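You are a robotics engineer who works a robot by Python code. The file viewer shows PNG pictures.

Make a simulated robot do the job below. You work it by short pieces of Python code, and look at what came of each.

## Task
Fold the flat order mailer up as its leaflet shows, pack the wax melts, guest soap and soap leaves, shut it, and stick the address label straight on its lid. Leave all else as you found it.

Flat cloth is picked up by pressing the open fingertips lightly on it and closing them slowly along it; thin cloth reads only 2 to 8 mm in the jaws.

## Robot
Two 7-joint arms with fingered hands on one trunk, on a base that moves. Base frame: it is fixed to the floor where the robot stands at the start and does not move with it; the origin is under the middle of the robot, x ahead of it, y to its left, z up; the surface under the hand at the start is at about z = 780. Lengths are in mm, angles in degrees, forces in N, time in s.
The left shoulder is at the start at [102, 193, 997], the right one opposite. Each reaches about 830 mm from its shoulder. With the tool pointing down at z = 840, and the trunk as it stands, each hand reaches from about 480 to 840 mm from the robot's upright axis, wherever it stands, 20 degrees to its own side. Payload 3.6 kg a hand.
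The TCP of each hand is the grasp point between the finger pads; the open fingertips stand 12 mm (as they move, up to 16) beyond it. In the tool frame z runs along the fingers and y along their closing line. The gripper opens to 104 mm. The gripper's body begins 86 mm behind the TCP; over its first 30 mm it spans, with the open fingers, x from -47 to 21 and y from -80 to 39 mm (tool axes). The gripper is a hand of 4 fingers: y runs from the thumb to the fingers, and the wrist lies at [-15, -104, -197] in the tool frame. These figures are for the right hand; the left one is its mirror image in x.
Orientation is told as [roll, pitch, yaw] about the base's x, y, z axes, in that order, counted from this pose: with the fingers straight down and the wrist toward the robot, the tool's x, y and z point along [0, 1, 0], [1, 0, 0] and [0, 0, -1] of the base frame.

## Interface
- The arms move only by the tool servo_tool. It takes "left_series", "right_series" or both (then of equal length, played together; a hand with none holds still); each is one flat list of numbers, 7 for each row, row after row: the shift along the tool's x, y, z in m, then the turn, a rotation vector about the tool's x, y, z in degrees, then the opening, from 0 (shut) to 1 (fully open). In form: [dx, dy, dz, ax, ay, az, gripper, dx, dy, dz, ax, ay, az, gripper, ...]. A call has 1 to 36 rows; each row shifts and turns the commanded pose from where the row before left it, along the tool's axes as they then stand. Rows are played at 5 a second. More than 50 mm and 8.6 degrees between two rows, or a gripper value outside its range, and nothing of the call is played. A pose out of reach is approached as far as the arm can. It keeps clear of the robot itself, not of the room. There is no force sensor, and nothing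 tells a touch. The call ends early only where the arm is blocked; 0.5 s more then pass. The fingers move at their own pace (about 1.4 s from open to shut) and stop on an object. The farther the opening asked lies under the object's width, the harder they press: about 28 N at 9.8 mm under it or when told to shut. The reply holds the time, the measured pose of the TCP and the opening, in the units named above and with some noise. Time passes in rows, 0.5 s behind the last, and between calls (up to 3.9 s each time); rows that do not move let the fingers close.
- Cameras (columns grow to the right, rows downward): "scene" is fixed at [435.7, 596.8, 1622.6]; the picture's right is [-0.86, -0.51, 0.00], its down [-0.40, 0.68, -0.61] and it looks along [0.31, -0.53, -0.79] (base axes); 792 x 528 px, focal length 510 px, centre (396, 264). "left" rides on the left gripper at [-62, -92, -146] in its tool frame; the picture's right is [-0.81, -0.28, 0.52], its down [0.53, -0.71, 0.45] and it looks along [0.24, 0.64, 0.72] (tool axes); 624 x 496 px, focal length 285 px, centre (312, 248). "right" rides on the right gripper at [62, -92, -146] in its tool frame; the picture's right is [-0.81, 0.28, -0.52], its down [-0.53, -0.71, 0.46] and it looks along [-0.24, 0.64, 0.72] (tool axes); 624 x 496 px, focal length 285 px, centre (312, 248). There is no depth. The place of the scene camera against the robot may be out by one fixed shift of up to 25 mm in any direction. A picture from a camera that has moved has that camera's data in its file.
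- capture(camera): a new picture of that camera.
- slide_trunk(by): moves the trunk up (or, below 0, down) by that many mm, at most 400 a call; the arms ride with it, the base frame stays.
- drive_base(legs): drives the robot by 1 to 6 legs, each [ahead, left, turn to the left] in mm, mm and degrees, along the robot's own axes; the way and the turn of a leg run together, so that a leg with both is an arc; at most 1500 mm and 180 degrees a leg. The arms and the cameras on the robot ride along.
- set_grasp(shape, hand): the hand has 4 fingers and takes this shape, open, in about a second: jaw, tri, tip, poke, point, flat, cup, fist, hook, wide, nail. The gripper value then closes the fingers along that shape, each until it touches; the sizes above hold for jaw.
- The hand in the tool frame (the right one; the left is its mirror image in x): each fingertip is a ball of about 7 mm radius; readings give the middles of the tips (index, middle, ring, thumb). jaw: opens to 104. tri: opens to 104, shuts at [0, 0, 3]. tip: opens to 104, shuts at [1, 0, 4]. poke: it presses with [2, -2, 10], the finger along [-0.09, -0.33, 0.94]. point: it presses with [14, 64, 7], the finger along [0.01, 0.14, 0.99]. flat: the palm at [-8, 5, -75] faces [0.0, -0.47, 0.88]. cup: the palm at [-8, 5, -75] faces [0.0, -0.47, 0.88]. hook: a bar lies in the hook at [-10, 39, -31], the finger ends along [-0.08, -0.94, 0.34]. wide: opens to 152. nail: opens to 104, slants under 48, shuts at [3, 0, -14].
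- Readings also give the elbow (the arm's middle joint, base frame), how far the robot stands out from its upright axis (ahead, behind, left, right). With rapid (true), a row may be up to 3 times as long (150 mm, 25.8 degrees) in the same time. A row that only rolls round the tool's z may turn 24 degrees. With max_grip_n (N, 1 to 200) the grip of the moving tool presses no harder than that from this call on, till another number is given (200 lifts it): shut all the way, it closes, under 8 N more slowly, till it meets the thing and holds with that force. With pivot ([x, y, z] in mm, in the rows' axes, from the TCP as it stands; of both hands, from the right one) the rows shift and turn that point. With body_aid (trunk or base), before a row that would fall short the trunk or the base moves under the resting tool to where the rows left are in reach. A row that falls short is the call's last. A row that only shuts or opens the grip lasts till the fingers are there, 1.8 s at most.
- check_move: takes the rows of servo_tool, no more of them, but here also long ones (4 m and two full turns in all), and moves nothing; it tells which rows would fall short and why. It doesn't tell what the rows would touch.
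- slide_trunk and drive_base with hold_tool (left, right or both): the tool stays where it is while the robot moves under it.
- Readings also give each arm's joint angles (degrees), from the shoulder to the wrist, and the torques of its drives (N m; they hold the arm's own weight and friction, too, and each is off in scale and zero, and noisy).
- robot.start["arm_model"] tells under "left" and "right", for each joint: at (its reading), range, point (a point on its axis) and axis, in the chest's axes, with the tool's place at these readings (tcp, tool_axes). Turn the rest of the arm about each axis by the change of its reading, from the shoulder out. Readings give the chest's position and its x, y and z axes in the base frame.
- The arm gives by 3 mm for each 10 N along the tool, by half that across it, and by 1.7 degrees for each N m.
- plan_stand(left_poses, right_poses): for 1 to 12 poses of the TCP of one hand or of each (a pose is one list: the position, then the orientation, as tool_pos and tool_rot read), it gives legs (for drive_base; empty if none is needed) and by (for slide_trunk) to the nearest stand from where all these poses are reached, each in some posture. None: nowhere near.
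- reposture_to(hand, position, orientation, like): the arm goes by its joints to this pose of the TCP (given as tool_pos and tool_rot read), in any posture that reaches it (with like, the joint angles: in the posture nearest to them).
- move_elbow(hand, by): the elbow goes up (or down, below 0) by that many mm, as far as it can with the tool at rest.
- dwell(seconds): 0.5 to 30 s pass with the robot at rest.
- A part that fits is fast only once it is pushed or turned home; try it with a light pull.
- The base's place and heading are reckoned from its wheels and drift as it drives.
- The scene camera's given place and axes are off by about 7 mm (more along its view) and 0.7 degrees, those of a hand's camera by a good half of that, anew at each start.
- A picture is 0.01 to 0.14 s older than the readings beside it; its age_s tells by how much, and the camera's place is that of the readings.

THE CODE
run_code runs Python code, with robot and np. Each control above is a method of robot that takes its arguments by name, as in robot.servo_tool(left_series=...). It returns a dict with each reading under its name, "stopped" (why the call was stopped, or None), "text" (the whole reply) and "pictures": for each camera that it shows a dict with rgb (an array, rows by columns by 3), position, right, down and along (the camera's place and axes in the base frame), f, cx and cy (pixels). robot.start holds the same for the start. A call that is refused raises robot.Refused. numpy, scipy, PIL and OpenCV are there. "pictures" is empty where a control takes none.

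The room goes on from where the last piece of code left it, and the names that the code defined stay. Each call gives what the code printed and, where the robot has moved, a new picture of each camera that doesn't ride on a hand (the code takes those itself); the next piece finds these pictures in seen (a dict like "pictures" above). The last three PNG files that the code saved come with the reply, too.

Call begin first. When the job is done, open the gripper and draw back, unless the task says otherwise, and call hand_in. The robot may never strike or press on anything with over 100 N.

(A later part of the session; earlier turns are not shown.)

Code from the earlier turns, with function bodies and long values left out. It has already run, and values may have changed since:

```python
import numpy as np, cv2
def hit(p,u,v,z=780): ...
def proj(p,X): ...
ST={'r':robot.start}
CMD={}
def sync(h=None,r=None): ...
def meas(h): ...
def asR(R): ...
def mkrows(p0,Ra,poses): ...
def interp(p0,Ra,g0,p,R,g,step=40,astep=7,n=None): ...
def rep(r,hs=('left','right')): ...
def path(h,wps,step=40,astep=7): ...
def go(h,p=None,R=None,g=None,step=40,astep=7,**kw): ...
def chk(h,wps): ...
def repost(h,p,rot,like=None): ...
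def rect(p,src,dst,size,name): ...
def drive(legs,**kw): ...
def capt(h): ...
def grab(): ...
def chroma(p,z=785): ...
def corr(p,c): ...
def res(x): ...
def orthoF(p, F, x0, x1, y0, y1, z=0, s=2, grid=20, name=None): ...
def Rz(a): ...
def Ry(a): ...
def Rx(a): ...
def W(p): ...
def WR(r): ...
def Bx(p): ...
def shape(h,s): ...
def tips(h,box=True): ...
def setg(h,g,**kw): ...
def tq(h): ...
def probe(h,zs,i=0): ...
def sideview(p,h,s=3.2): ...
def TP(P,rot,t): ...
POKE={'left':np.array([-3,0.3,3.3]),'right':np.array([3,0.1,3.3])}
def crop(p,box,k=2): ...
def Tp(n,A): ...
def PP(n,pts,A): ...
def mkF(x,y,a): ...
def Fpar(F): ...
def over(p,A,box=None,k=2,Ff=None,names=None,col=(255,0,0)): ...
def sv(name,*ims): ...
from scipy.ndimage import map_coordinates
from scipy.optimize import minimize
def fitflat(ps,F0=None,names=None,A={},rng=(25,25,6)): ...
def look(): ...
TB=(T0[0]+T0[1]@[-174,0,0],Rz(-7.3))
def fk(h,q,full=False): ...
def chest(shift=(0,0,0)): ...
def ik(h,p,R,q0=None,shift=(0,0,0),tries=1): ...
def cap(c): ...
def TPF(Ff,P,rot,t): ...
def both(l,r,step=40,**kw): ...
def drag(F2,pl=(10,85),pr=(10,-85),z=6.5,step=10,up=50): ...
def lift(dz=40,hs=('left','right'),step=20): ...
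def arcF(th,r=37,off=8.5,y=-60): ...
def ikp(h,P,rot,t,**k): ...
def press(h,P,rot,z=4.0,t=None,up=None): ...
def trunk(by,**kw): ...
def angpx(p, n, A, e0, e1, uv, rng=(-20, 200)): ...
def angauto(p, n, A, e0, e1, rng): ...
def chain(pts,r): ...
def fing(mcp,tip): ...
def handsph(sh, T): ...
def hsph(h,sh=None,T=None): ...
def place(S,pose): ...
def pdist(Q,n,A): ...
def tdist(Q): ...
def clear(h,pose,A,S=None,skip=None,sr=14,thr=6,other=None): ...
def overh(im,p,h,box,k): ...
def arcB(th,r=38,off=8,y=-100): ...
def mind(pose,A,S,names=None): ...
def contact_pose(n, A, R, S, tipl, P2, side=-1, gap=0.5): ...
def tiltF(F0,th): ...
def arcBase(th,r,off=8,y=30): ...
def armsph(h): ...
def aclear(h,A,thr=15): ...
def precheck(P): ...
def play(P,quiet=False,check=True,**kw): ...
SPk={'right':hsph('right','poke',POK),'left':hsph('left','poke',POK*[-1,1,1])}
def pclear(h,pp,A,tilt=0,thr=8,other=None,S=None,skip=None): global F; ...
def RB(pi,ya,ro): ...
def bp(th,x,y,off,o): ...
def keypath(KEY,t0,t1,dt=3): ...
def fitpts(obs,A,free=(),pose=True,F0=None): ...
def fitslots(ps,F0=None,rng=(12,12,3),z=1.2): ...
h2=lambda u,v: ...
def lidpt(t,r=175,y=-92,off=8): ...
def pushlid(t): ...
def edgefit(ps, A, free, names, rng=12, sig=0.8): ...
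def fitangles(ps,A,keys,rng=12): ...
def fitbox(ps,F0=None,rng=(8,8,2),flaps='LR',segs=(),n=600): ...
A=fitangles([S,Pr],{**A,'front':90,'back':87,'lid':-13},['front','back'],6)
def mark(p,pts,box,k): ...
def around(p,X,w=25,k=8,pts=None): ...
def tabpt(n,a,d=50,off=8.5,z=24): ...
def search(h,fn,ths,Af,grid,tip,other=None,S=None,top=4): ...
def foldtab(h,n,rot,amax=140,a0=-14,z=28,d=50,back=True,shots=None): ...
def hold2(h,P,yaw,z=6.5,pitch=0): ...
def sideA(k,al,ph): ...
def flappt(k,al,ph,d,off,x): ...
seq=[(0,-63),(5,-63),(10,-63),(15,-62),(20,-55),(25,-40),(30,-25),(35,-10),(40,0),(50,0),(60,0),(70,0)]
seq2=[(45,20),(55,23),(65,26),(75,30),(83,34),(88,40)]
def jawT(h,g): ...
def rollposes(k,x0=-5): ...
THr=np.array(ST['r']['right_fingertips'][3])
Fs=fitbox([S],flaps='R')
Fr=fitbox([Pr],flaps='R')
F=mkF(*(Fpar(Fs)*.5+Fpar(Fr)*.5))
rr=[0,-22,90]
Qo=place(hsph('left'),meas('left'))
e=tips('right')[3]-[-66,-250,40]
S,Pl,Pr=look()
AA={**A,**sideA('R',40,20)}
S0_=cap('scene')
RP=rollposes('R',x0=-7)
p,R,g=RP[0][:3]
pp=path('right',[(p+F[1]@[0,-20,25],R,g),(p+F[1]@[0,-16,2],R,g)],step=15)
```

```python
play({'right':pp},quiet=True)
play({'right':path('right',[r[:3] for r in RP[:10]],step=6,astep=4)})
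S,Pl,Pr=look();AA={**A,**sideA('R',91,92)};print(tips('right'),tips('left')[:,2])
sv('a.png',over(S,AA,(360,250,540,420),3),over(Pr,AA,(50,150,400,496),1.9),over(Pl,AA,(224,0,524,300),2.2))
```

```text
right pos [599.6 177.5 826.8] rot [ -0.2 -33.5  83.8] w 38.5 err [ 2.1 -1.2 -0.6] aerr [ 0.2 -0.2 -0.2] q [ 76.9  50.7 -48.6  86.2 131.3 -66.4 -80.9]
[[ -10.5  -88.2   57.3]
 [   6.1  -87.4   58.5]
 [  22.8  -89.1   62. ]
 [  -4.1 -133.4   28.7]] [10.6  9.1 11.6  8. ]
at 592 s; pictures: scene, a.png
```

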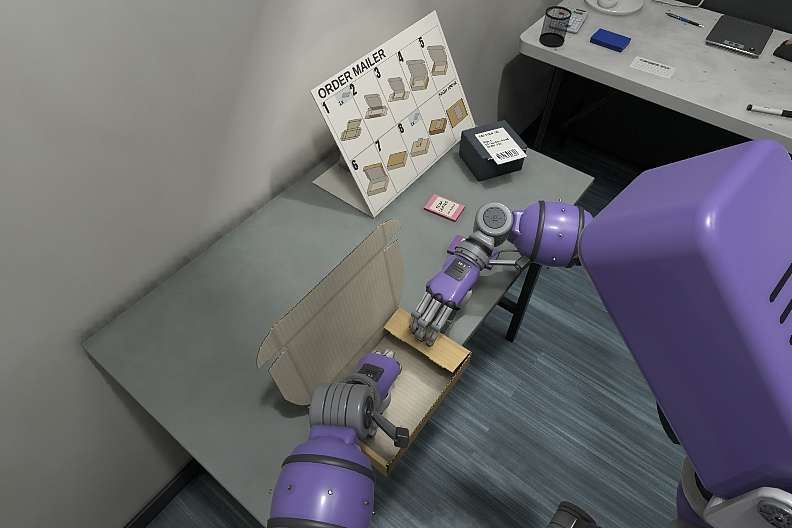

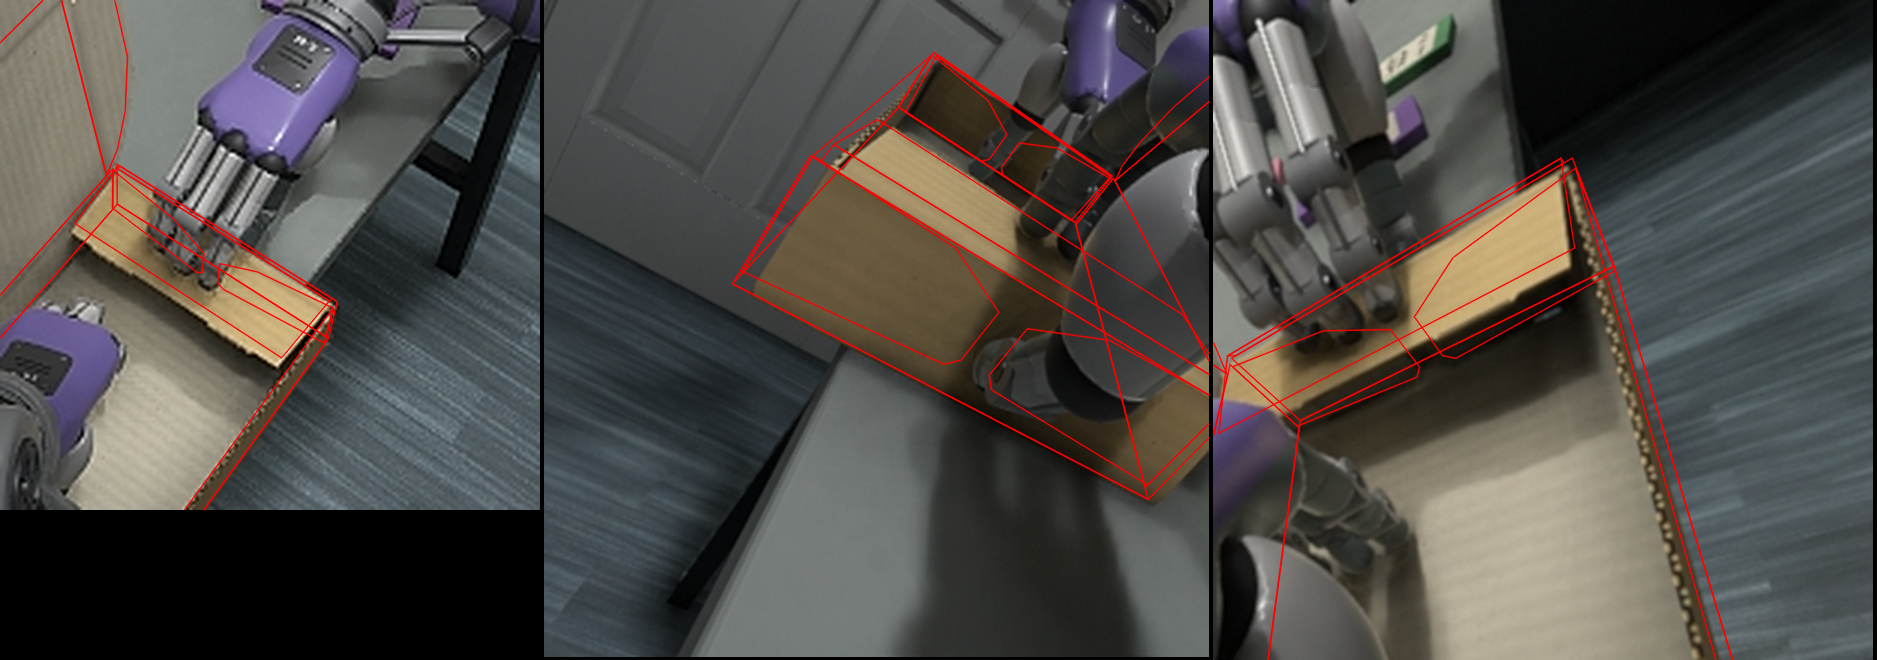

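```python
play({'right':path('right',[r[:3] for r in RP[10:16]],step=3,astep=3)});print(tips('right'))
Rq=WR([0,0,90])
play({'right':path('right',[(W([-7,-117,23]),Rq,.13),(W([-7,-118.5,21]),Rq,.08),(W([-7,-119,19]),Rq,.0)],step=1)},max_grip_n=40)
ST['r']=robot.dwell(seconds=1.5)
S,Pl,Pr=look();print(tips('right'),ST['r']['right_gripper_width'],tips('left')[:,2])
sv('a.png',crop(Pr,(100,150,350,400),2.5),crop(Pl,(224,20,454,250),3))
```

```text
right pos [599.3 175.5 806.7] rot [-0.4 -1.3 83.8] w 21.8 err [2.3 0.8 0.5] aerr [ 0.5 -0.5 -0.1] q [ 94.1  49.2 -64.6  96.6 100.8 -68.8 -51.9]
[[ -10.4  -96.7   23.6]
 [   6.6  -96.1   22.6]
 [  23.6  -97.5   27.4]
 [  -5.4 -128.    23.9]]
right pos [598.7 173.2 806.2] rot [-0.6 -0.6 83.7] w 18.8 err [2.1 2.5 7.2] aerr [ 0.5 -0.7 -0.2] q [ 94.2  49.1 -64.6  96.4 100.2 -69.  -51.9]
[[ -11.7 -102.3   22.7]
 [   5.8 -101.2   24.7]
 [  21.7 -102.7   27.9]
 [  -6.5 -126.7   25.4]] 17.9 [10.6  8.9 11.6  9.4]
at 601 s; pictures: scene, a.png
```

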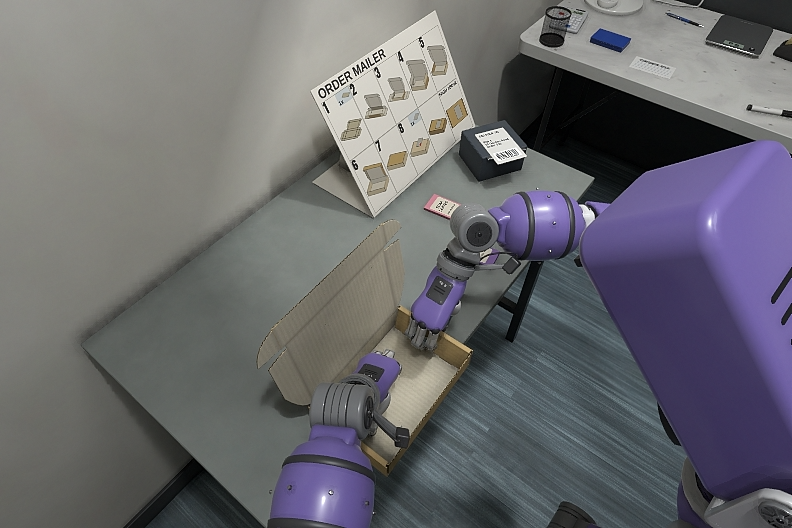

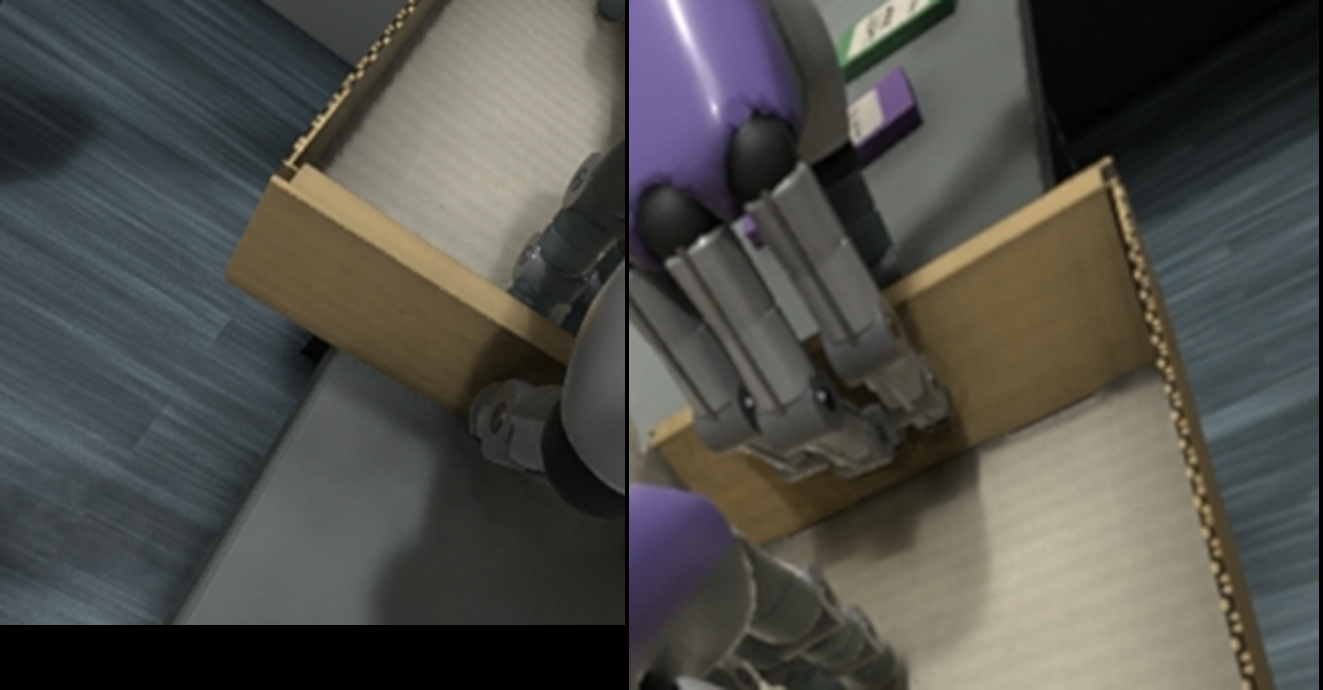

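```python
Rq=WR([0,6,90])
play({'right':path('right',[(W([-7,-114.5,23]),None,.2),(W([-7,-114.5,23]),None,.21),(W([-7,-114,23]),None,.22),(W([-7,-113.5,15]),Rq,.24)],step=2)});print(tips('right'))
play({'right':path('right',[(W([-7,-115,15]),Rq,.15),(W([-7,-117,15]),Rq,.08),(W([-7,-119,16]),Rq,.0)],step=1)},max_grip_n=40)
ST['r']=robot.dwell(seconds=1.5)
S,Pl,Pr=look();print(tips('right'),ST['r']['right_gripper_width'],tips('left')[:,2])
sv('a.png',crop(Pr,(100,150,350,400),2.5),crop(Pl,(224,20,454,250),3))
```

```text
right pos [598.5 176.9 794.6] rot [-0.4  5.5 83.6] w 23.1 err [ 1.3  0.7 -0.4] aerr [ 0.5 -0.5 -0.2] q [ 96.2  46.6 -67.6  97.   94.2 -71.4 -46.6]
[[ -11.3  -93.9   10.5]
 [   5.5  -93.3    8.4]
 [  21.3  -95.8   12.9]
 [  -6.  -130.4   13.3]]
right pos [598.3 170.6 794.2] rot [-0.2  5.9 83.6] w 13.3 err [ 1.7 -0.1 -1.8] aerr [ 0.1 -0.2 -0.2] q [ 96.1  47.1 -67.5  96.9  94.3 -71.7 -47.1]
[[ -13.6 -110.3   11.8]
 [   8.4 -109.2   12. ]
 [  23.1 -107.3   14.8]
 [  -5.6 -126.9   15. ]] 8.4 [11.9 10.2 13.  10.4]
at 609 s; pictures: scene, a.png
```

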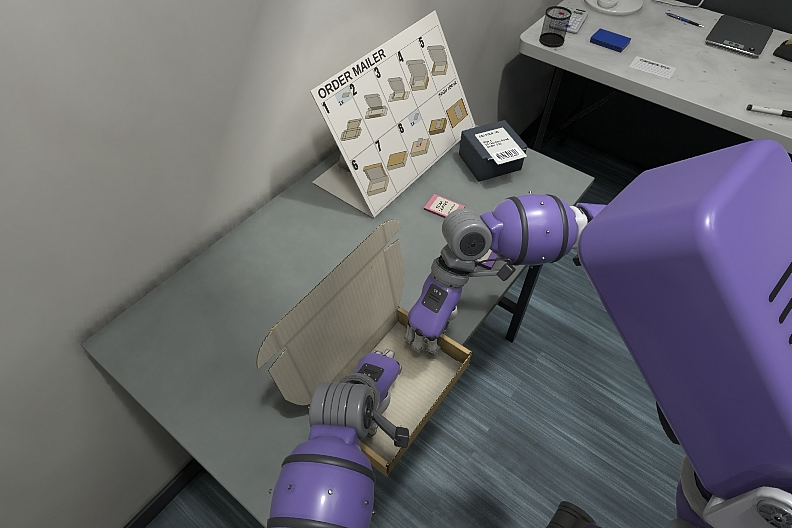

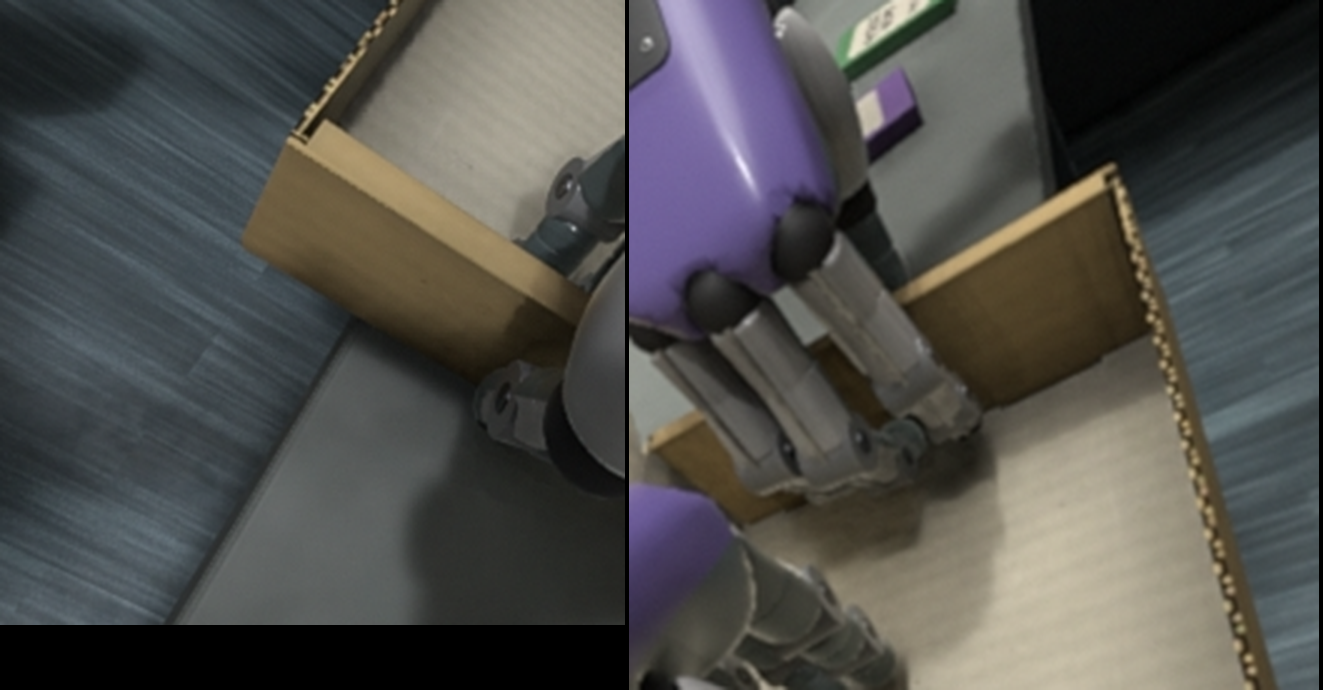

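```python
play({'right':path('right',[(W([-7,-118,17]),Rq,0.35)]*3)},quiet=True,max_grip_n=200)
go('right',W([-7,-118,90]),step=15,quiet=True)
robot.dwell(seconds=1);P1=cap('left')
go('left',W([5,30,90]),step=15,quiet=True)
both([(W([-10,190,130]),WR([-15,-10,-55]))],[(W([-10,-190,130]),WR([15,-10,55]))],quiet=True)
robot.dwell(seconds=1)
A.update(sideA('R',90,180));A.update(ftR=90,btR=90)
S,Pl,Pr=look()
sv('a.png',crop(P1,(224,20,454,250),2.6),crop(Pl,(274,100,524,400),2.3),crop(Pr,(100,100,350,400),2.3))
```

```text
at 620 s; pictures: scene, a.png
```

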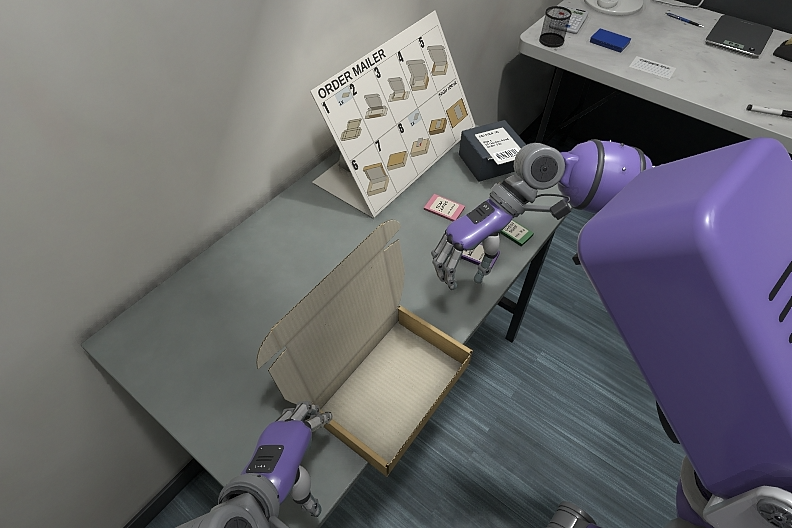

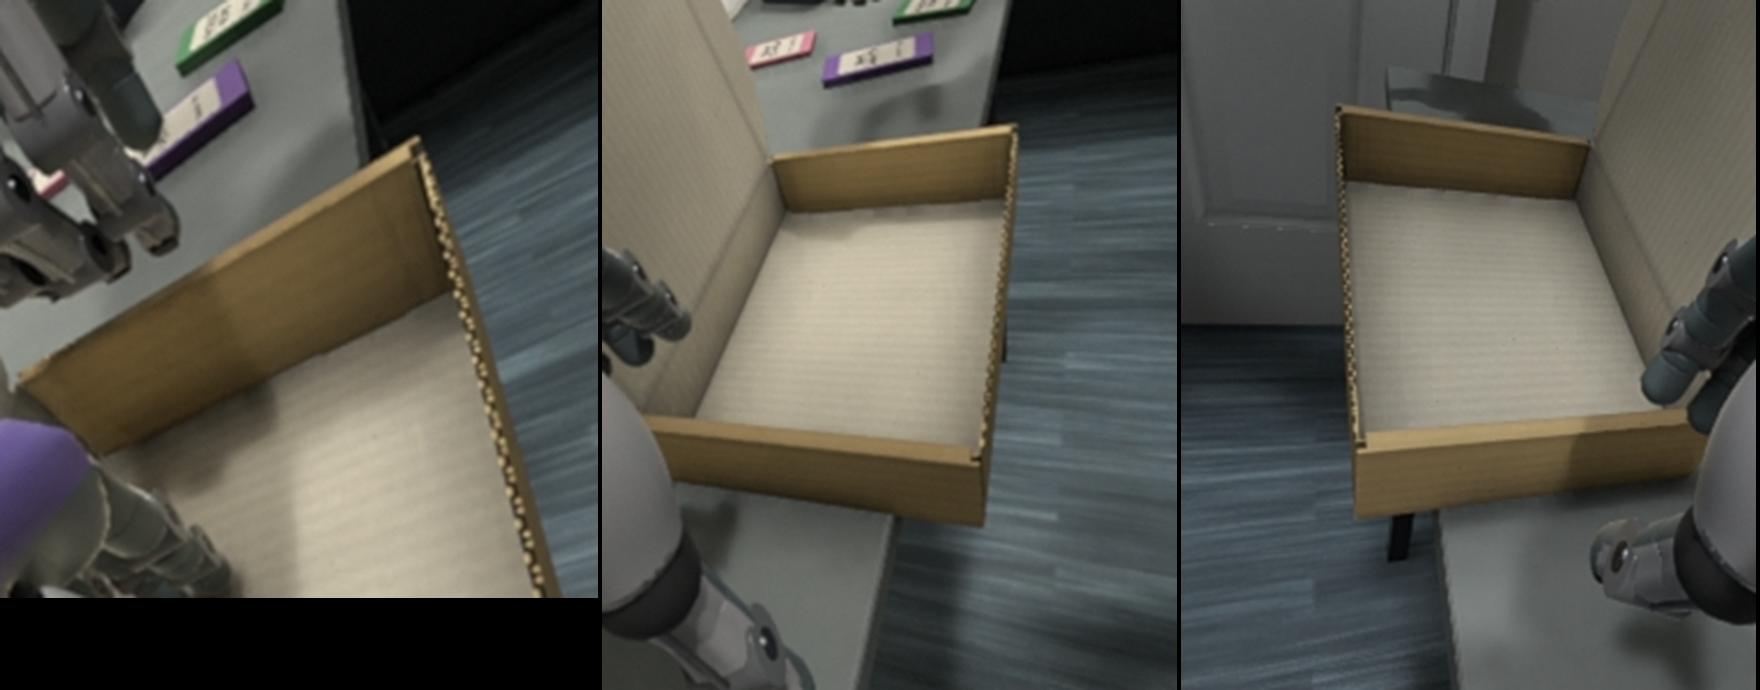

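```python
def edgescore(G,ps,Ff,AA,segs):
    t=0
    for n,a,b in segs:
        m=max(2,int(np.linalg.norm(np.subtract(b,a))/5));X=PP(n,np.linspace(a,b,m),AA)@Ff[1].T+Ff[0]
        for p,g in zip(ps,G):
            if ((X-p['position'])@p['along']).min()<20: continue
            uv=proj(p,X)-.5;d=uv[-1]-uv[0];L=np.linalg.norm(d)
            if L<2: continue
            nn=np.array([d[1],-d[0]])/L*1.2
            for c in g: t+=np.clip(np.abs(map_coordinates(c,(uv+nn).T[::-1],order=1,mode='nearest')-map_coordinates(c,(uv-nn).T[::-1],order=1,mode='nearest')),0,.3).sum()
    return t
def prep(ps,sig=.8):
    return [[cv2.GaussianBlur(np.log(p['rgb'].astype(np.float32)+10)[...,c],(0,0),sig) for c in (0,2)] for p in ps]
TRAY=[('front',(-126,-118),(-126,118)),('base',(-80.8,-123,-.8),(-80.8,123,-.8))]
for k,s in (('L',1),('R',-1)):
    TRAY+=[('base',(-80,124.3*s,-.8),(80,124.3*s,-.8)),('base',(-77,124.3*s,48),(77,124.3*s,48)),('base',(-77,116.2*s,48),(77,116.2*s,48)),('base',(-74,115.2*s,.8),(74,115.2*s,.8)),('base',(-80,124*s,0),(-80,124*s,47)),('base',(80,124*s,0),(80,124*s,47))]
def fitF(ps,segs=TRAY,F0=None,rng=(6,6,1.5),n=150,AA=None):
    F0=F0 or F;G=prep(ps);x=Fpar(F0);f=lambda x:-edgescore(G,ps,mkF(*x),AA or A,segs)
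    st=sorted([x]+[x+np.random.uniform(-1,1,3)*rng for _ in range(n)],key=f)[:3]
    r=min([minimize(f,x_,method='Nelder-Mead',options={'xatol':.1,'fatol':.05,'initial_simplex':x_+np.vstack([np.zeros(3),np.diag([1.5,1.5,.4])])}) for x_ in st],key=lambda r:r.fun)
    print('tray',r.x,round(r.fun));return mkF(*r.x)
A['front']=91
Fs=fitF([S]);Fl=fitF([Pl]);Fr=fitF([Pr]);F=mkF(*((Fpar(Fs)+Fpar(Fl)+Fpar(Fr))/3));print(Fpar(F))
def fitlid(ps,A,rng=(-30,100),names=('lid','lip','dustL','dustR','earL','earR')):
    A={**A,'lid':np.mean(rng)};A=edgefit(ps,A,['lid'],names,(rng[1]-rng[0])/2);print('lid',A['lid']);return A
A=fitlid([S,Pl,Pr],A,(-20,-2));A=fitangles([S,Pl,Pr],A,['lip','dustL','dustR'],8)
sv('a.png',over(S,A,(230,200,500,490),2.4),over(Pl,A,(224,0,524,400),1.8),over(Pr,A,(100,0,400,400),1.8))
```

```text
tray [616.1 290.1  -6.1] -168
tray [618.5 288.3  -6.1] -153
tray [619.5 284.7  -7. ] -133
[618.  287.7  -6.4]
lid -9.0
{'lip': 0.0, 'dustL': 0.0, 'dustR': -1.0}
at 620 s; pictures: a.png
```

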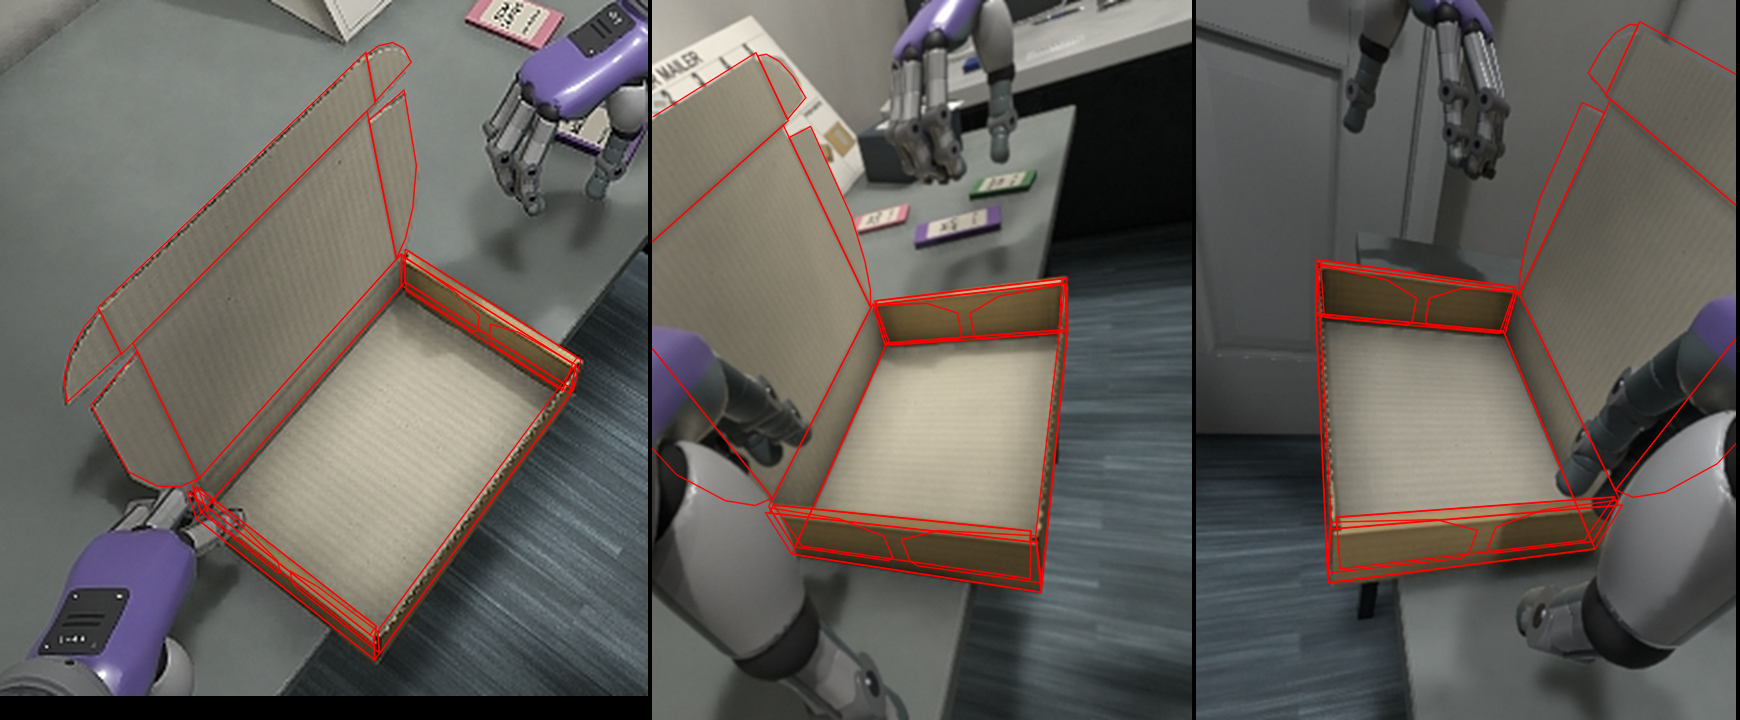

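```python
A.update(lip=0,dustL=0,dustR=0,earL=0,earR=0,lid=-9)
Ppin=PP('lid',(270,-15),A);print(Ppin)
for pi in (0,5,9):
    print(pi,[ '%d/%d'%ik('left',W(Ppin+[0,0,dz]),WR([0,pi,0]),tries=3)[1:] for dz in (0,85)],clear('left',(W(Ppin),WR([0,pi,0])),A,S=hsph('left','jaw',jawT('left',.02)),thr=3))
def flapP(n,a,s,d,off,AA):
    sg=1 if n[-1]=='L' else -1;AA={**AA,n:a};y0=112 if n.startswith('dust') else 121.5
    R,t=Tp(n,AA);return PP(n,(s,sg*(y0+d)),AA)-R[:,2]*off
Qp=place(hsph('left','jaw',jawT('left',.02)),(W(Ppin),WR([0,5,0])))
for n,s_,d in (('dustR',245,30),('earR',303,26)):
    print(n);search('right',lambda a:flapP(n,a,s_,d,8.5,A),[-8,45,90,135],lambda a:{**A,**({'dustR':92} if n=='earR' else {}),n:a},[[ro,pi,ya] for ro in (45,60,75,90) for pi in(-15,0,15) for ya in (-15,0,15,30)],POKE['right'],other=Qp,S=SPk['right'],top=5)
```

```text
[102.3 -15.  189. ]
0 ['0/32', '0/27'] {'lid': -1, 'lip': 3}
5 ['0/31', '0/26'] {'lid': -1}
9 ['0/31', '0/25'] {'lid': 0}
dustR
   3.9 [75, 15, 0] ['0/57', '0/43']
   3.6 [90, 15, 0] ['0/54', '0/43']
   3.4 [90, 0, 0] ['0/47', '0/45']
   3.4 [75, -15, 15] ['0/47', '0/46']
   3.0 [90, -15, 0] ['0/44', '0/46']
earR
   3.7 [75, 15, 0] ['0/53', '0/45']
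   3.7 [60, 15, 0] ['0/53', '0/47']
   3.4 [75, -15, 15] ['0/45', '0/47']
   3.3 [90, 15, 0] ['0/52', '0/43']
   3.2 [60, -15, 15] ['0/53', '0/51']
at 620 s; pictures: none, as the robot has not moved
```

```python
def pinchlid(h,y,pitch=6,s=270):
    P=PP('lid',(s,y),A);R=WR([0,pitch,0]);up=-R[:,2];sg=1 if h=='left' else -1
    pp=path(h,[(W([-10,130*sg,230]),WR([-5*sg,-8,-30*sg]),.35),(W([20,40*sg,290]),WR([0,0,0]),.35),(W(P)+up*90,R,.35),(W(P),R,.35)],step=25)
    oh='left' if h=='right' else 'right'
    print(pclear(h,pp,A,S=hsph(h,'jaw',jawT(h,.35)),thr=6,other=place(hsph(oh),meas(oh))))
    play({h:pp})
    setg(h,0.0,max_grip_n=25);ST['r']=robot.dwell(seconds=.7);print('w',ST['r'][h+'_gripper_width'],tips(h))
go('right',W([10,-260,150]),WR([40,-5,25]),quiet=True);shape('right','poke')
pinchlid('left',-15)
S,Pl,Pr=look()
sv('a.png',over(S,A,(230,170,500,490),2.2),over(Pr,A,(0,0,400,400),1.8))
```

```text
{}
left pos [715.1 262.5 966.8] rot [-0.2  6.1 -6.3] w 37.5 err [-2.9  1.1 -2.2] aerr [-0.2  0.1  0.1] q [126.3  13.4 -78.7  81.1  62.8 -89.5  65. ]
w 0.0 [[101.1 -20.5 182.4]
 [100.   -7.7 182.3]
 [ 99.4  13.5 185.8]
 [ 90.7 -14.5 183.6]]
at 633 s; pictures: scene, a.png
```

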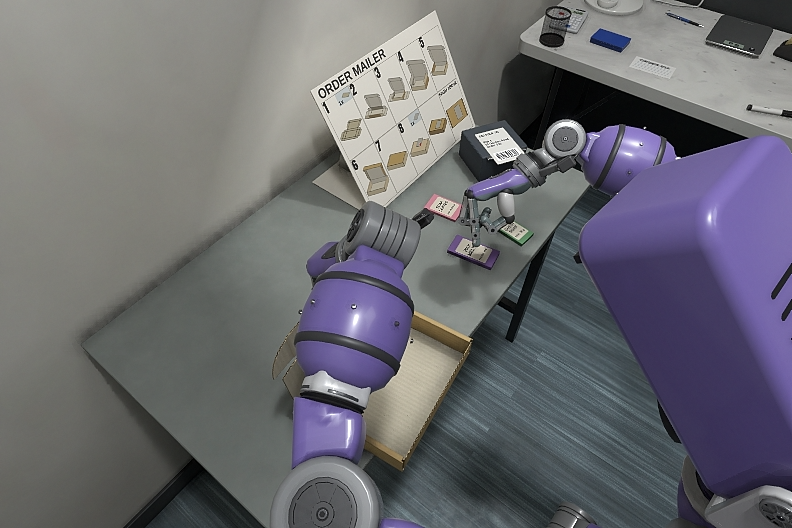

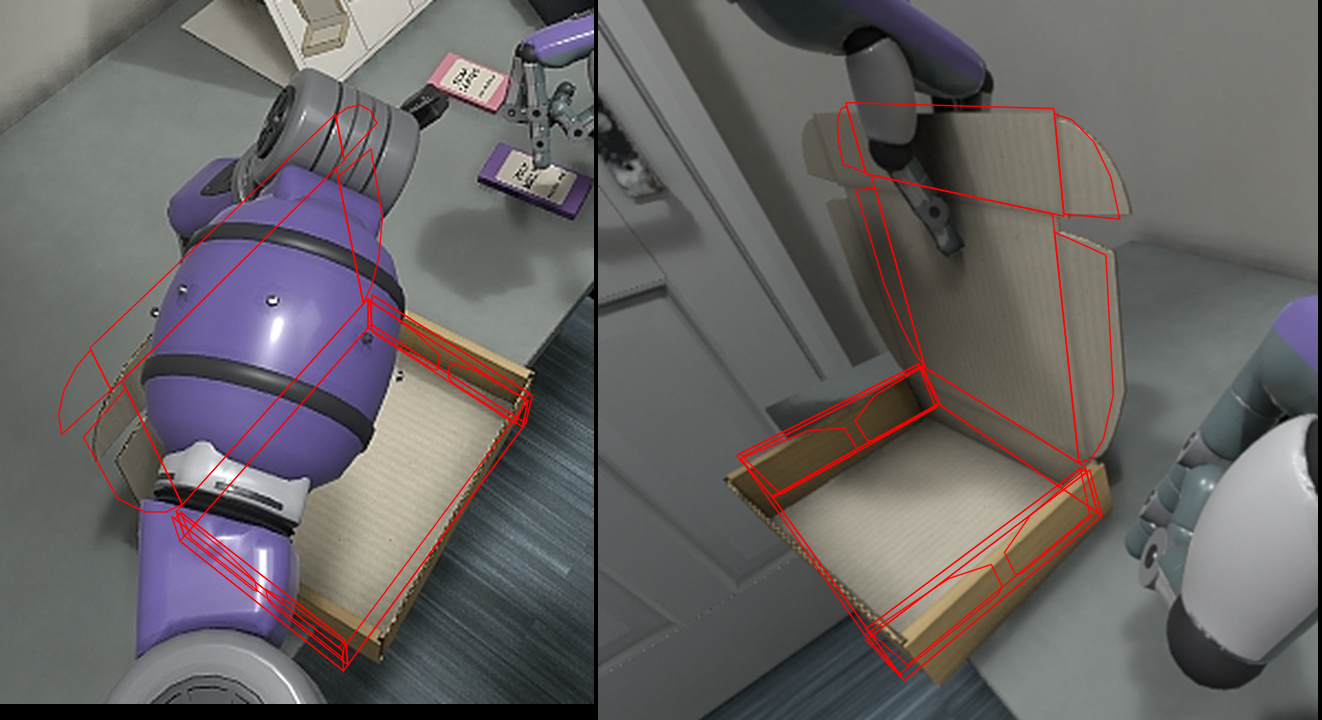

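```python
Fg=mkF(608,268,1.5)
Fs=fitF([S],F0=Fg,rng=(15,15,4),n=400);Fr=fitF([Pr],F0=Fg,rng=(15,15,4),n=400);Fl=fitF([Pl],F0=Fg,rng=(15,15,4),n=400)
F=mkF(*((Fpar(Fs)+Fpar(Fl)+Fpar(Fr))/3))
A=fitlid([Pr,Pl],A,(-15,3))
sv('a.png',over(Pl,A,(200,0,624,496),1.4),over(Pr,A,(0,0,400,400),1.8));print(tips('left'))
```

```text
tray [613.2 277.7   0.1] -123
tray [616.9 275.8  -0.2] -127
tray [614.2 279.9   0. ] -89
lid -6.0
[[101.5 -21.8 182.4]
 [101.8  -8.8 182.3]
 [103.6  12.2 185.8]
 [ 91.8 -14.5 183.6]]
at 633 s; pictures: a.png
```

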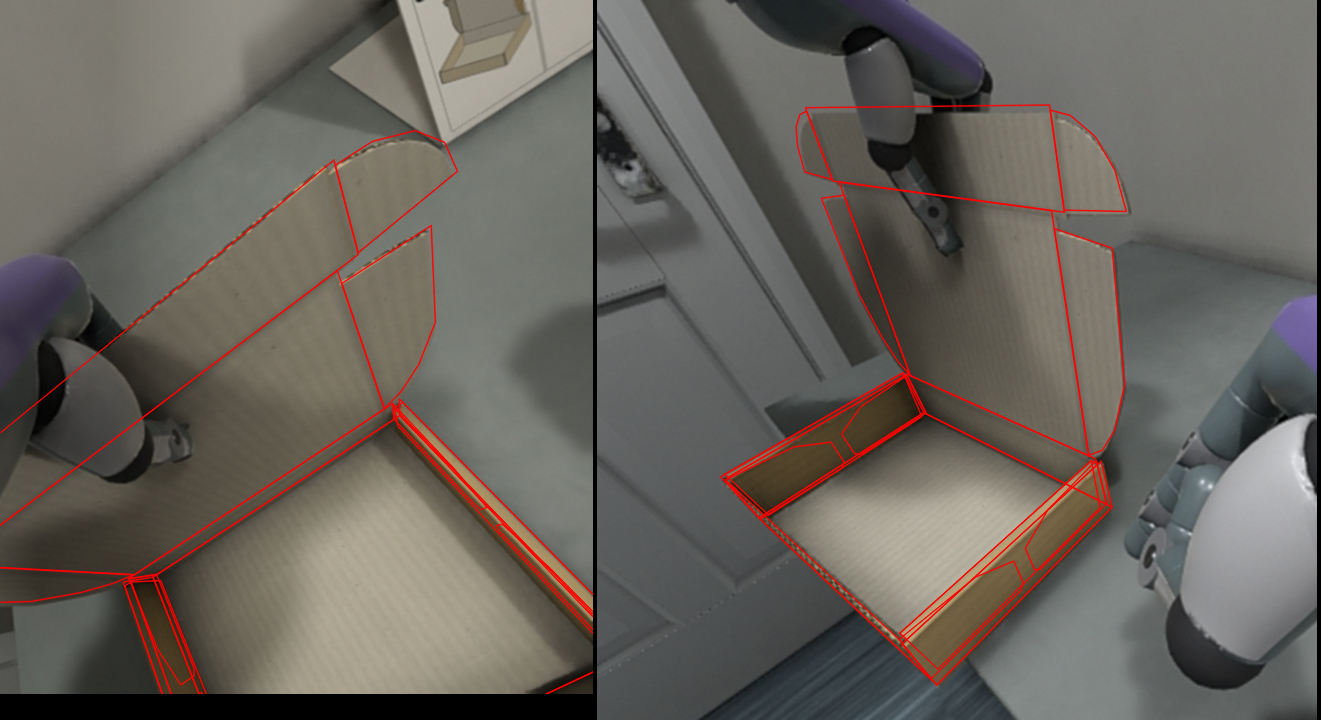

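```python
def foldflap(h,n,s_,d,rot,amax,a0=-22,rel=65):
    t=np.array(ST['r'][h+'_fingertips'][0]);sg=1 if h=='left' else -1;oh='left' if h=='right' else 'right';Qo=place(hsph(oh),meas(oh))
    P0=flapP(n,a0,s_,d,8.5,A)
    pp=path(h,[TP(P0+[0,45*sg,0],rot,t),TP(P0,rot,t)],step=20);print('approach',pclear(h,pp,A,thr=3,other=Qo));play({h:pp},quiet=True)
    ims=[];bx=(280,80,580,330) if oh=='left' else (44,80,344,330)
    for lo,hi in ((a0,70),(70,amax)):
        play({h:path(h,[TP(flapP(n,a,s_,d,7.5,A),rot,t) for a in np.linspace(lo,hi,12)])},quiet=True)
        ims.append(over(cap(oh),{**A,n:hi},bx,2))
    print('tip err',tips(h)[0]-flapP(n,amax,s_,d,7.5,A))
    play({h:path(h,[TP(flapP(n,a,s_,d,8.5,A),rot,t) for a in np.linspace(amax-10,rel,5)]+[TP(flapP(n,rel,s_,d,45,A),rot,t)],step=15)},quiet=True)
    robot.dwell(seconds=.5);ims.append(over(cap(oh),{**A,n:90},bx,2));sv('a.png',*ims)
foldflap('right','dustR',245,30,[70,0,0],138)
```

```text
approach {'dustR': (1, 10)}
tip err [ 1.  -4.5 -0.8]
at 644 s; pictures: scene, a.png
```

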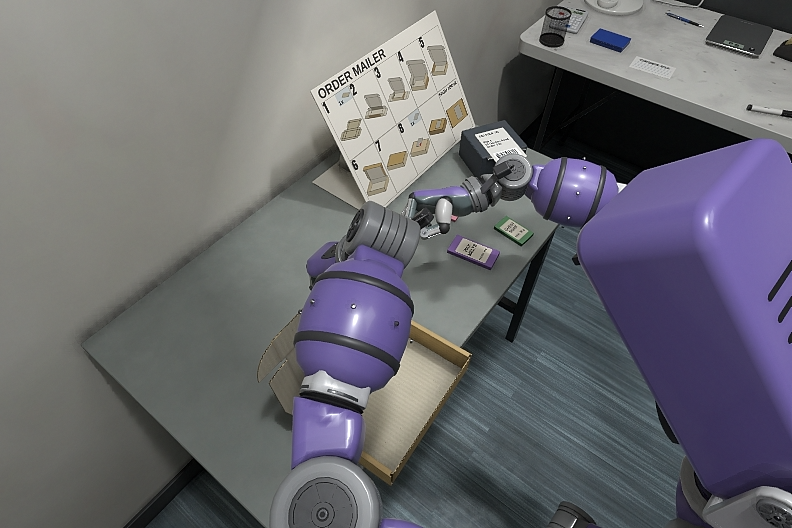

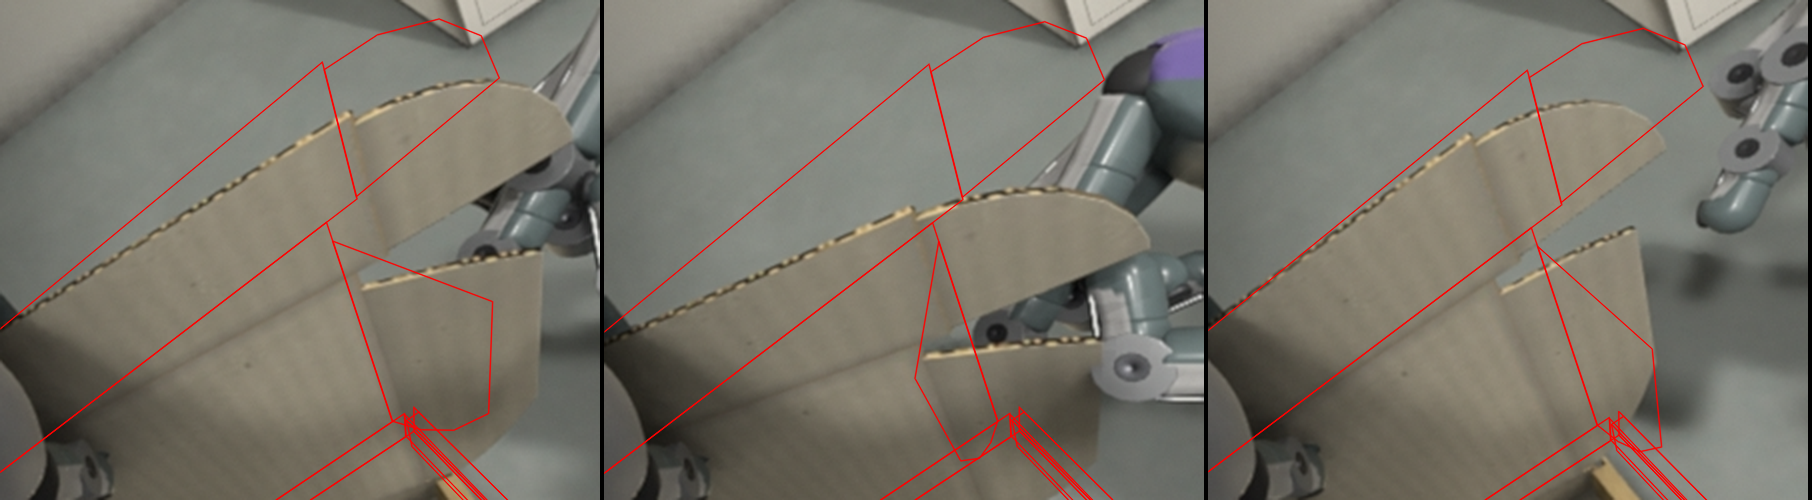

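```python
go('right',W([10,-270,170]),WR([40,-5,25]),quiet=True)
setg('left',.4,max_grip_n=200);robot.dwell(seconds=.5)
go('left',CMD['left'][0]-CMD['left'][1][:,2]*95,step=15,quiet=True)
play({'left':path('left',[(W([10,60,290]),WR([0,0,-10])),(W([-10,170,220]),WR([-10,-8,-45])),(W([-10,200,140]),WR([-15,-10,-55]))],step=30)},quiet=True)
def refit(Fg=None,rng=(15,15,4),n=400,cams=(0,1,2),segs=None):
    global F,S,Pl,Pr
    robot.dwell(seconds=.5);S,Pl,Pr=look();ps=[S,Pl,Pr]
    G=fitF([ps[i] for i in cams],segs or TRAY,F0=Fg,rng=rng,n=n)
    Fs=[Fpar(fitF([ps[i]],segs or TRAY,F0=G,rng=(4,4,1),n=40)) for i in cams]
    F=mkF(*np.mean(Fs,0));print('F',Fpar(F),'TB',TB[1].T@(F[0]-TB[0]))
refit(mkF(605,295,-8))
A=fitlid([S,Pl,Pr],A,(-20,10));A=fitangles([S,Pl,Pr],A,['lip','dustR'],15)
sv('a.png',over(S,A,(230,200,500,490),2.4),over(Pl,A,(224,0,524,400),1.8))
```

```text
tray [610.5 297.5  -1.6] -404
tray [608.5 297.4  -1.9] -157
tray [611.6 298.7  -1.8] -141
tray [610.8 294.   -2. ] -159
F [610.3 296.7  -1.9] TB [38.3 -9.9  0. ]
lid -8.0
{'lip': 15.0, 'dustR': 5.0}
at 653 s; pictures: scene, a.png
```

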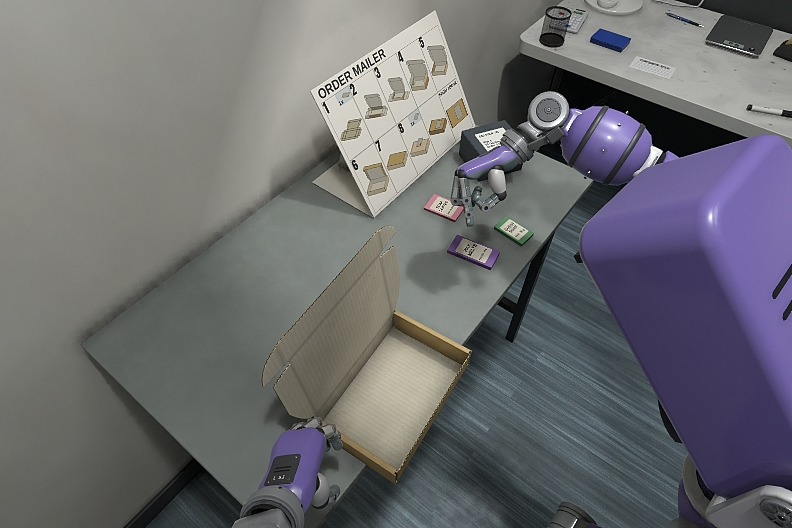

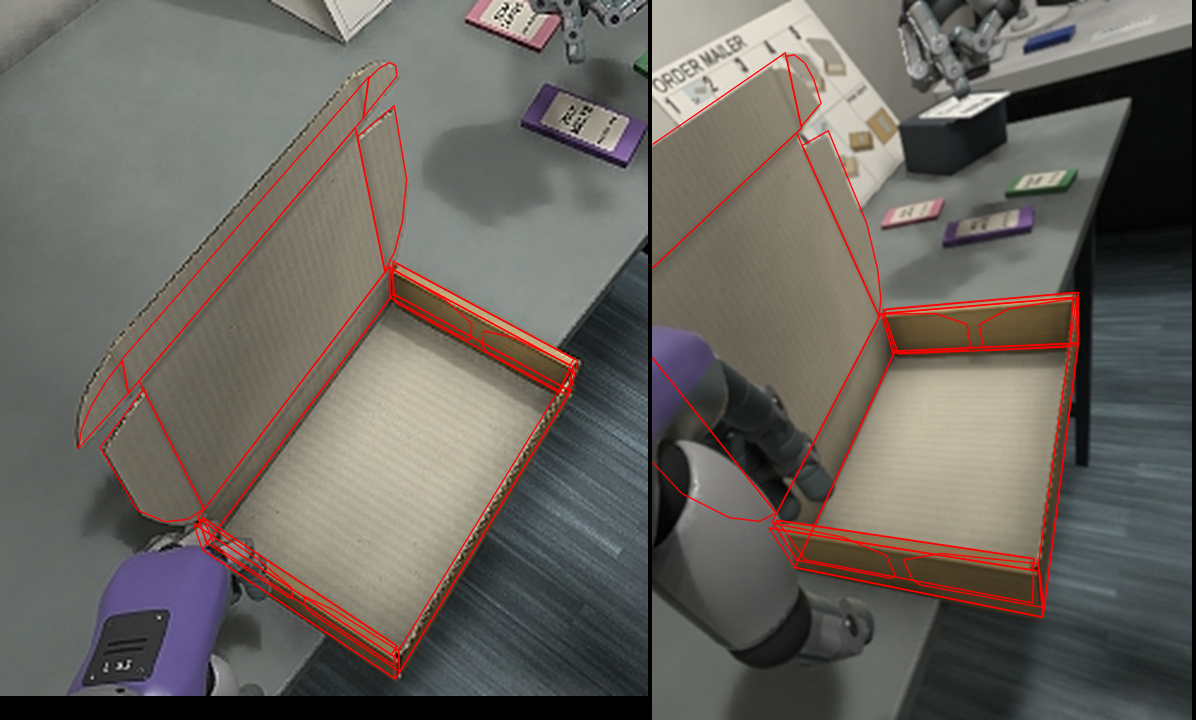

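```python
A.update(lip=0,dustR=3)
shape('left','poke')
RL=[0,-25,-65];RR=[0,-25,65]
F2=(TB[0]+TB[1]@[84,-14,0],Rz(-6.5))
both([TP([-100,110,90],RL,POKE['left'])],[TP([-100,-110,90],RR,POKE['right'])],quiet=True)
both([TP([-98,105,22],RL,POKE['left'])],[TP([-98,-105,22],RR,POKE['right'])],step=20,quiet=True)
a,b=Fpar(F),Fpar(F2);Fs=[mkF(*(a+(b-a)*i/10)) for i in range(0,11)]
play({'left':[(*TPF(f,[-89,105,22],RL,POKE['left']),1) for f in Fs],'right':[(*TPF(f,[-89,-105,22],RR,POKE['right']),1) for f in Fs]},quiet=True)
F=F2
both([TP([-100,105,22],RL,POKE['left']),TP([-95,115,90],RL,POKE['left']),(W([-10,200,140]),WR([-15,-10,-55]))],[TP([-100,-105,22],RR,POKE['right']),TP([-95,-115,90],RR,POKE['right']),(W([-10,-200,140]),WR([15,-10,55]))],quiet=True)
refit()
```

```text
tray [658.6 293.6  -4.8] -410
tray [656.6 294.4  -5.1] -182
tray [658.4 293.9  -4.8] -145
tray [659.3 288.3  -5.4] -138
F [658.1 292.2  -5.1] TB [86.3 -8.3  0. ]
at 665 s; pictures: scene
```

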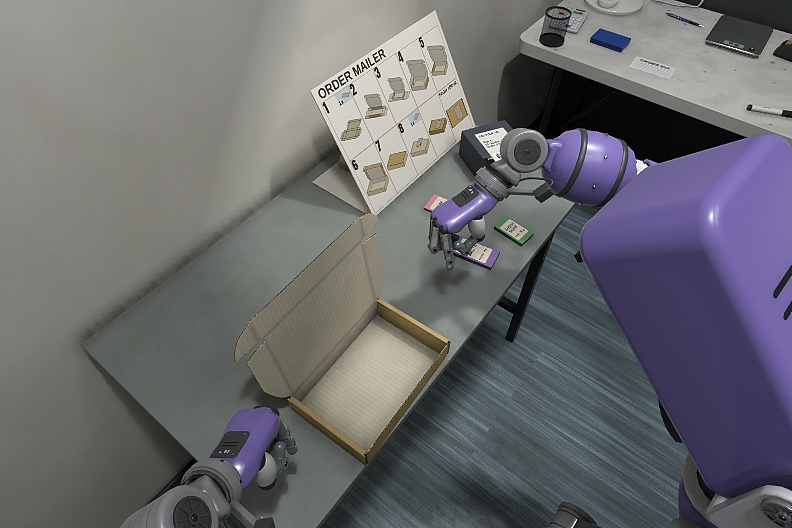

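```python
F=mkF(657.8,293,-5.1)
go('left',W([-10,120,130]),WR([-5,-5,-65]),quiet=True);shape('left','jaw');ST['r']=robot.dwell(seconds=1)
hold2('left',(18,-5),-74,z=5.5)
Qo=place(hsph('left'),meas('left'))
for l in (0,5,10,15,20): print(l,round(pdist(Qo,'lid',{**A,'lid':l}).min(),1),end='; ')
S,Pl,Pr=look();A=fitlid([S,Pl,Pr],A,(-15,5))
sv('a.png',over(Pl,A,(100,0,524,400),1.8))
```

```text
hold clear {'base': -2, 'table': 0}
[10.6  9.5 14.4 10.1]
0 14.6; 5 10.2; 10 1.6; 15 -12.0; 20 -25.8; lid -8.0
at 672 s; pictures: scene, a.png
```

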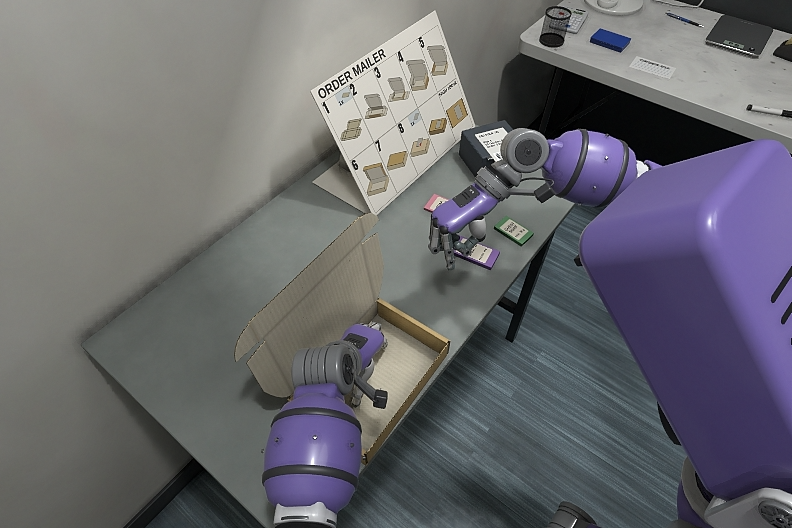

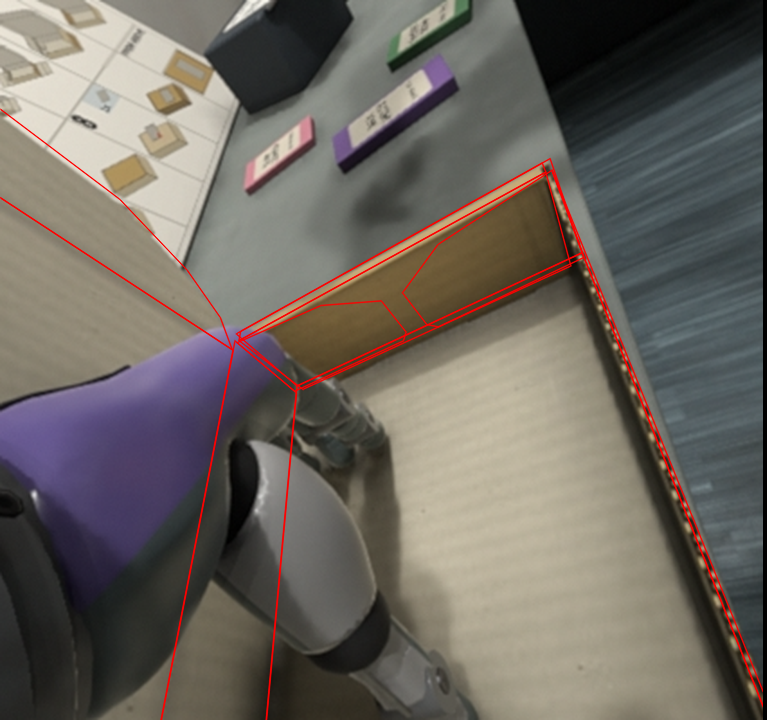

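```python
rot=[70,0,0];t=POKE['right']
def dP(n,a,l,s=205,d=31,off=7.5): return flapP(n,a,s,d,off,{**A,'lid':l})
P0=dP('dustR',-25,-8)
pp=path('right',[TP([60,-230,140],[50,0,10],t),TP(P0+[0,-45,0],rot,t),TP(P0,rot,t)],step=20);print(pclear('right',pp,A,thr=5,other=Qo));play({'right':pp},quiet=True)
play({'right':path('right',[TP(dP('dustR',a,l),rot,t) for a,l in [(0,-8),(8,-4),(16,0),(24,5),(32,8),(42,9),(52,10),(62,10),(72,10),(80,9)]],step=4)},quiet=True)
S,Pl,Pr=look();AA={**A,'lid':9,'dustR':80}
sv('a.png',over(Pl,AA,(60,0,424,300),2.2),over(Pr,AA,(100,100,450,450),2))
```

```text
{'dustR': (1, 14)}
at 684 s; pictures: scene, a.png
```

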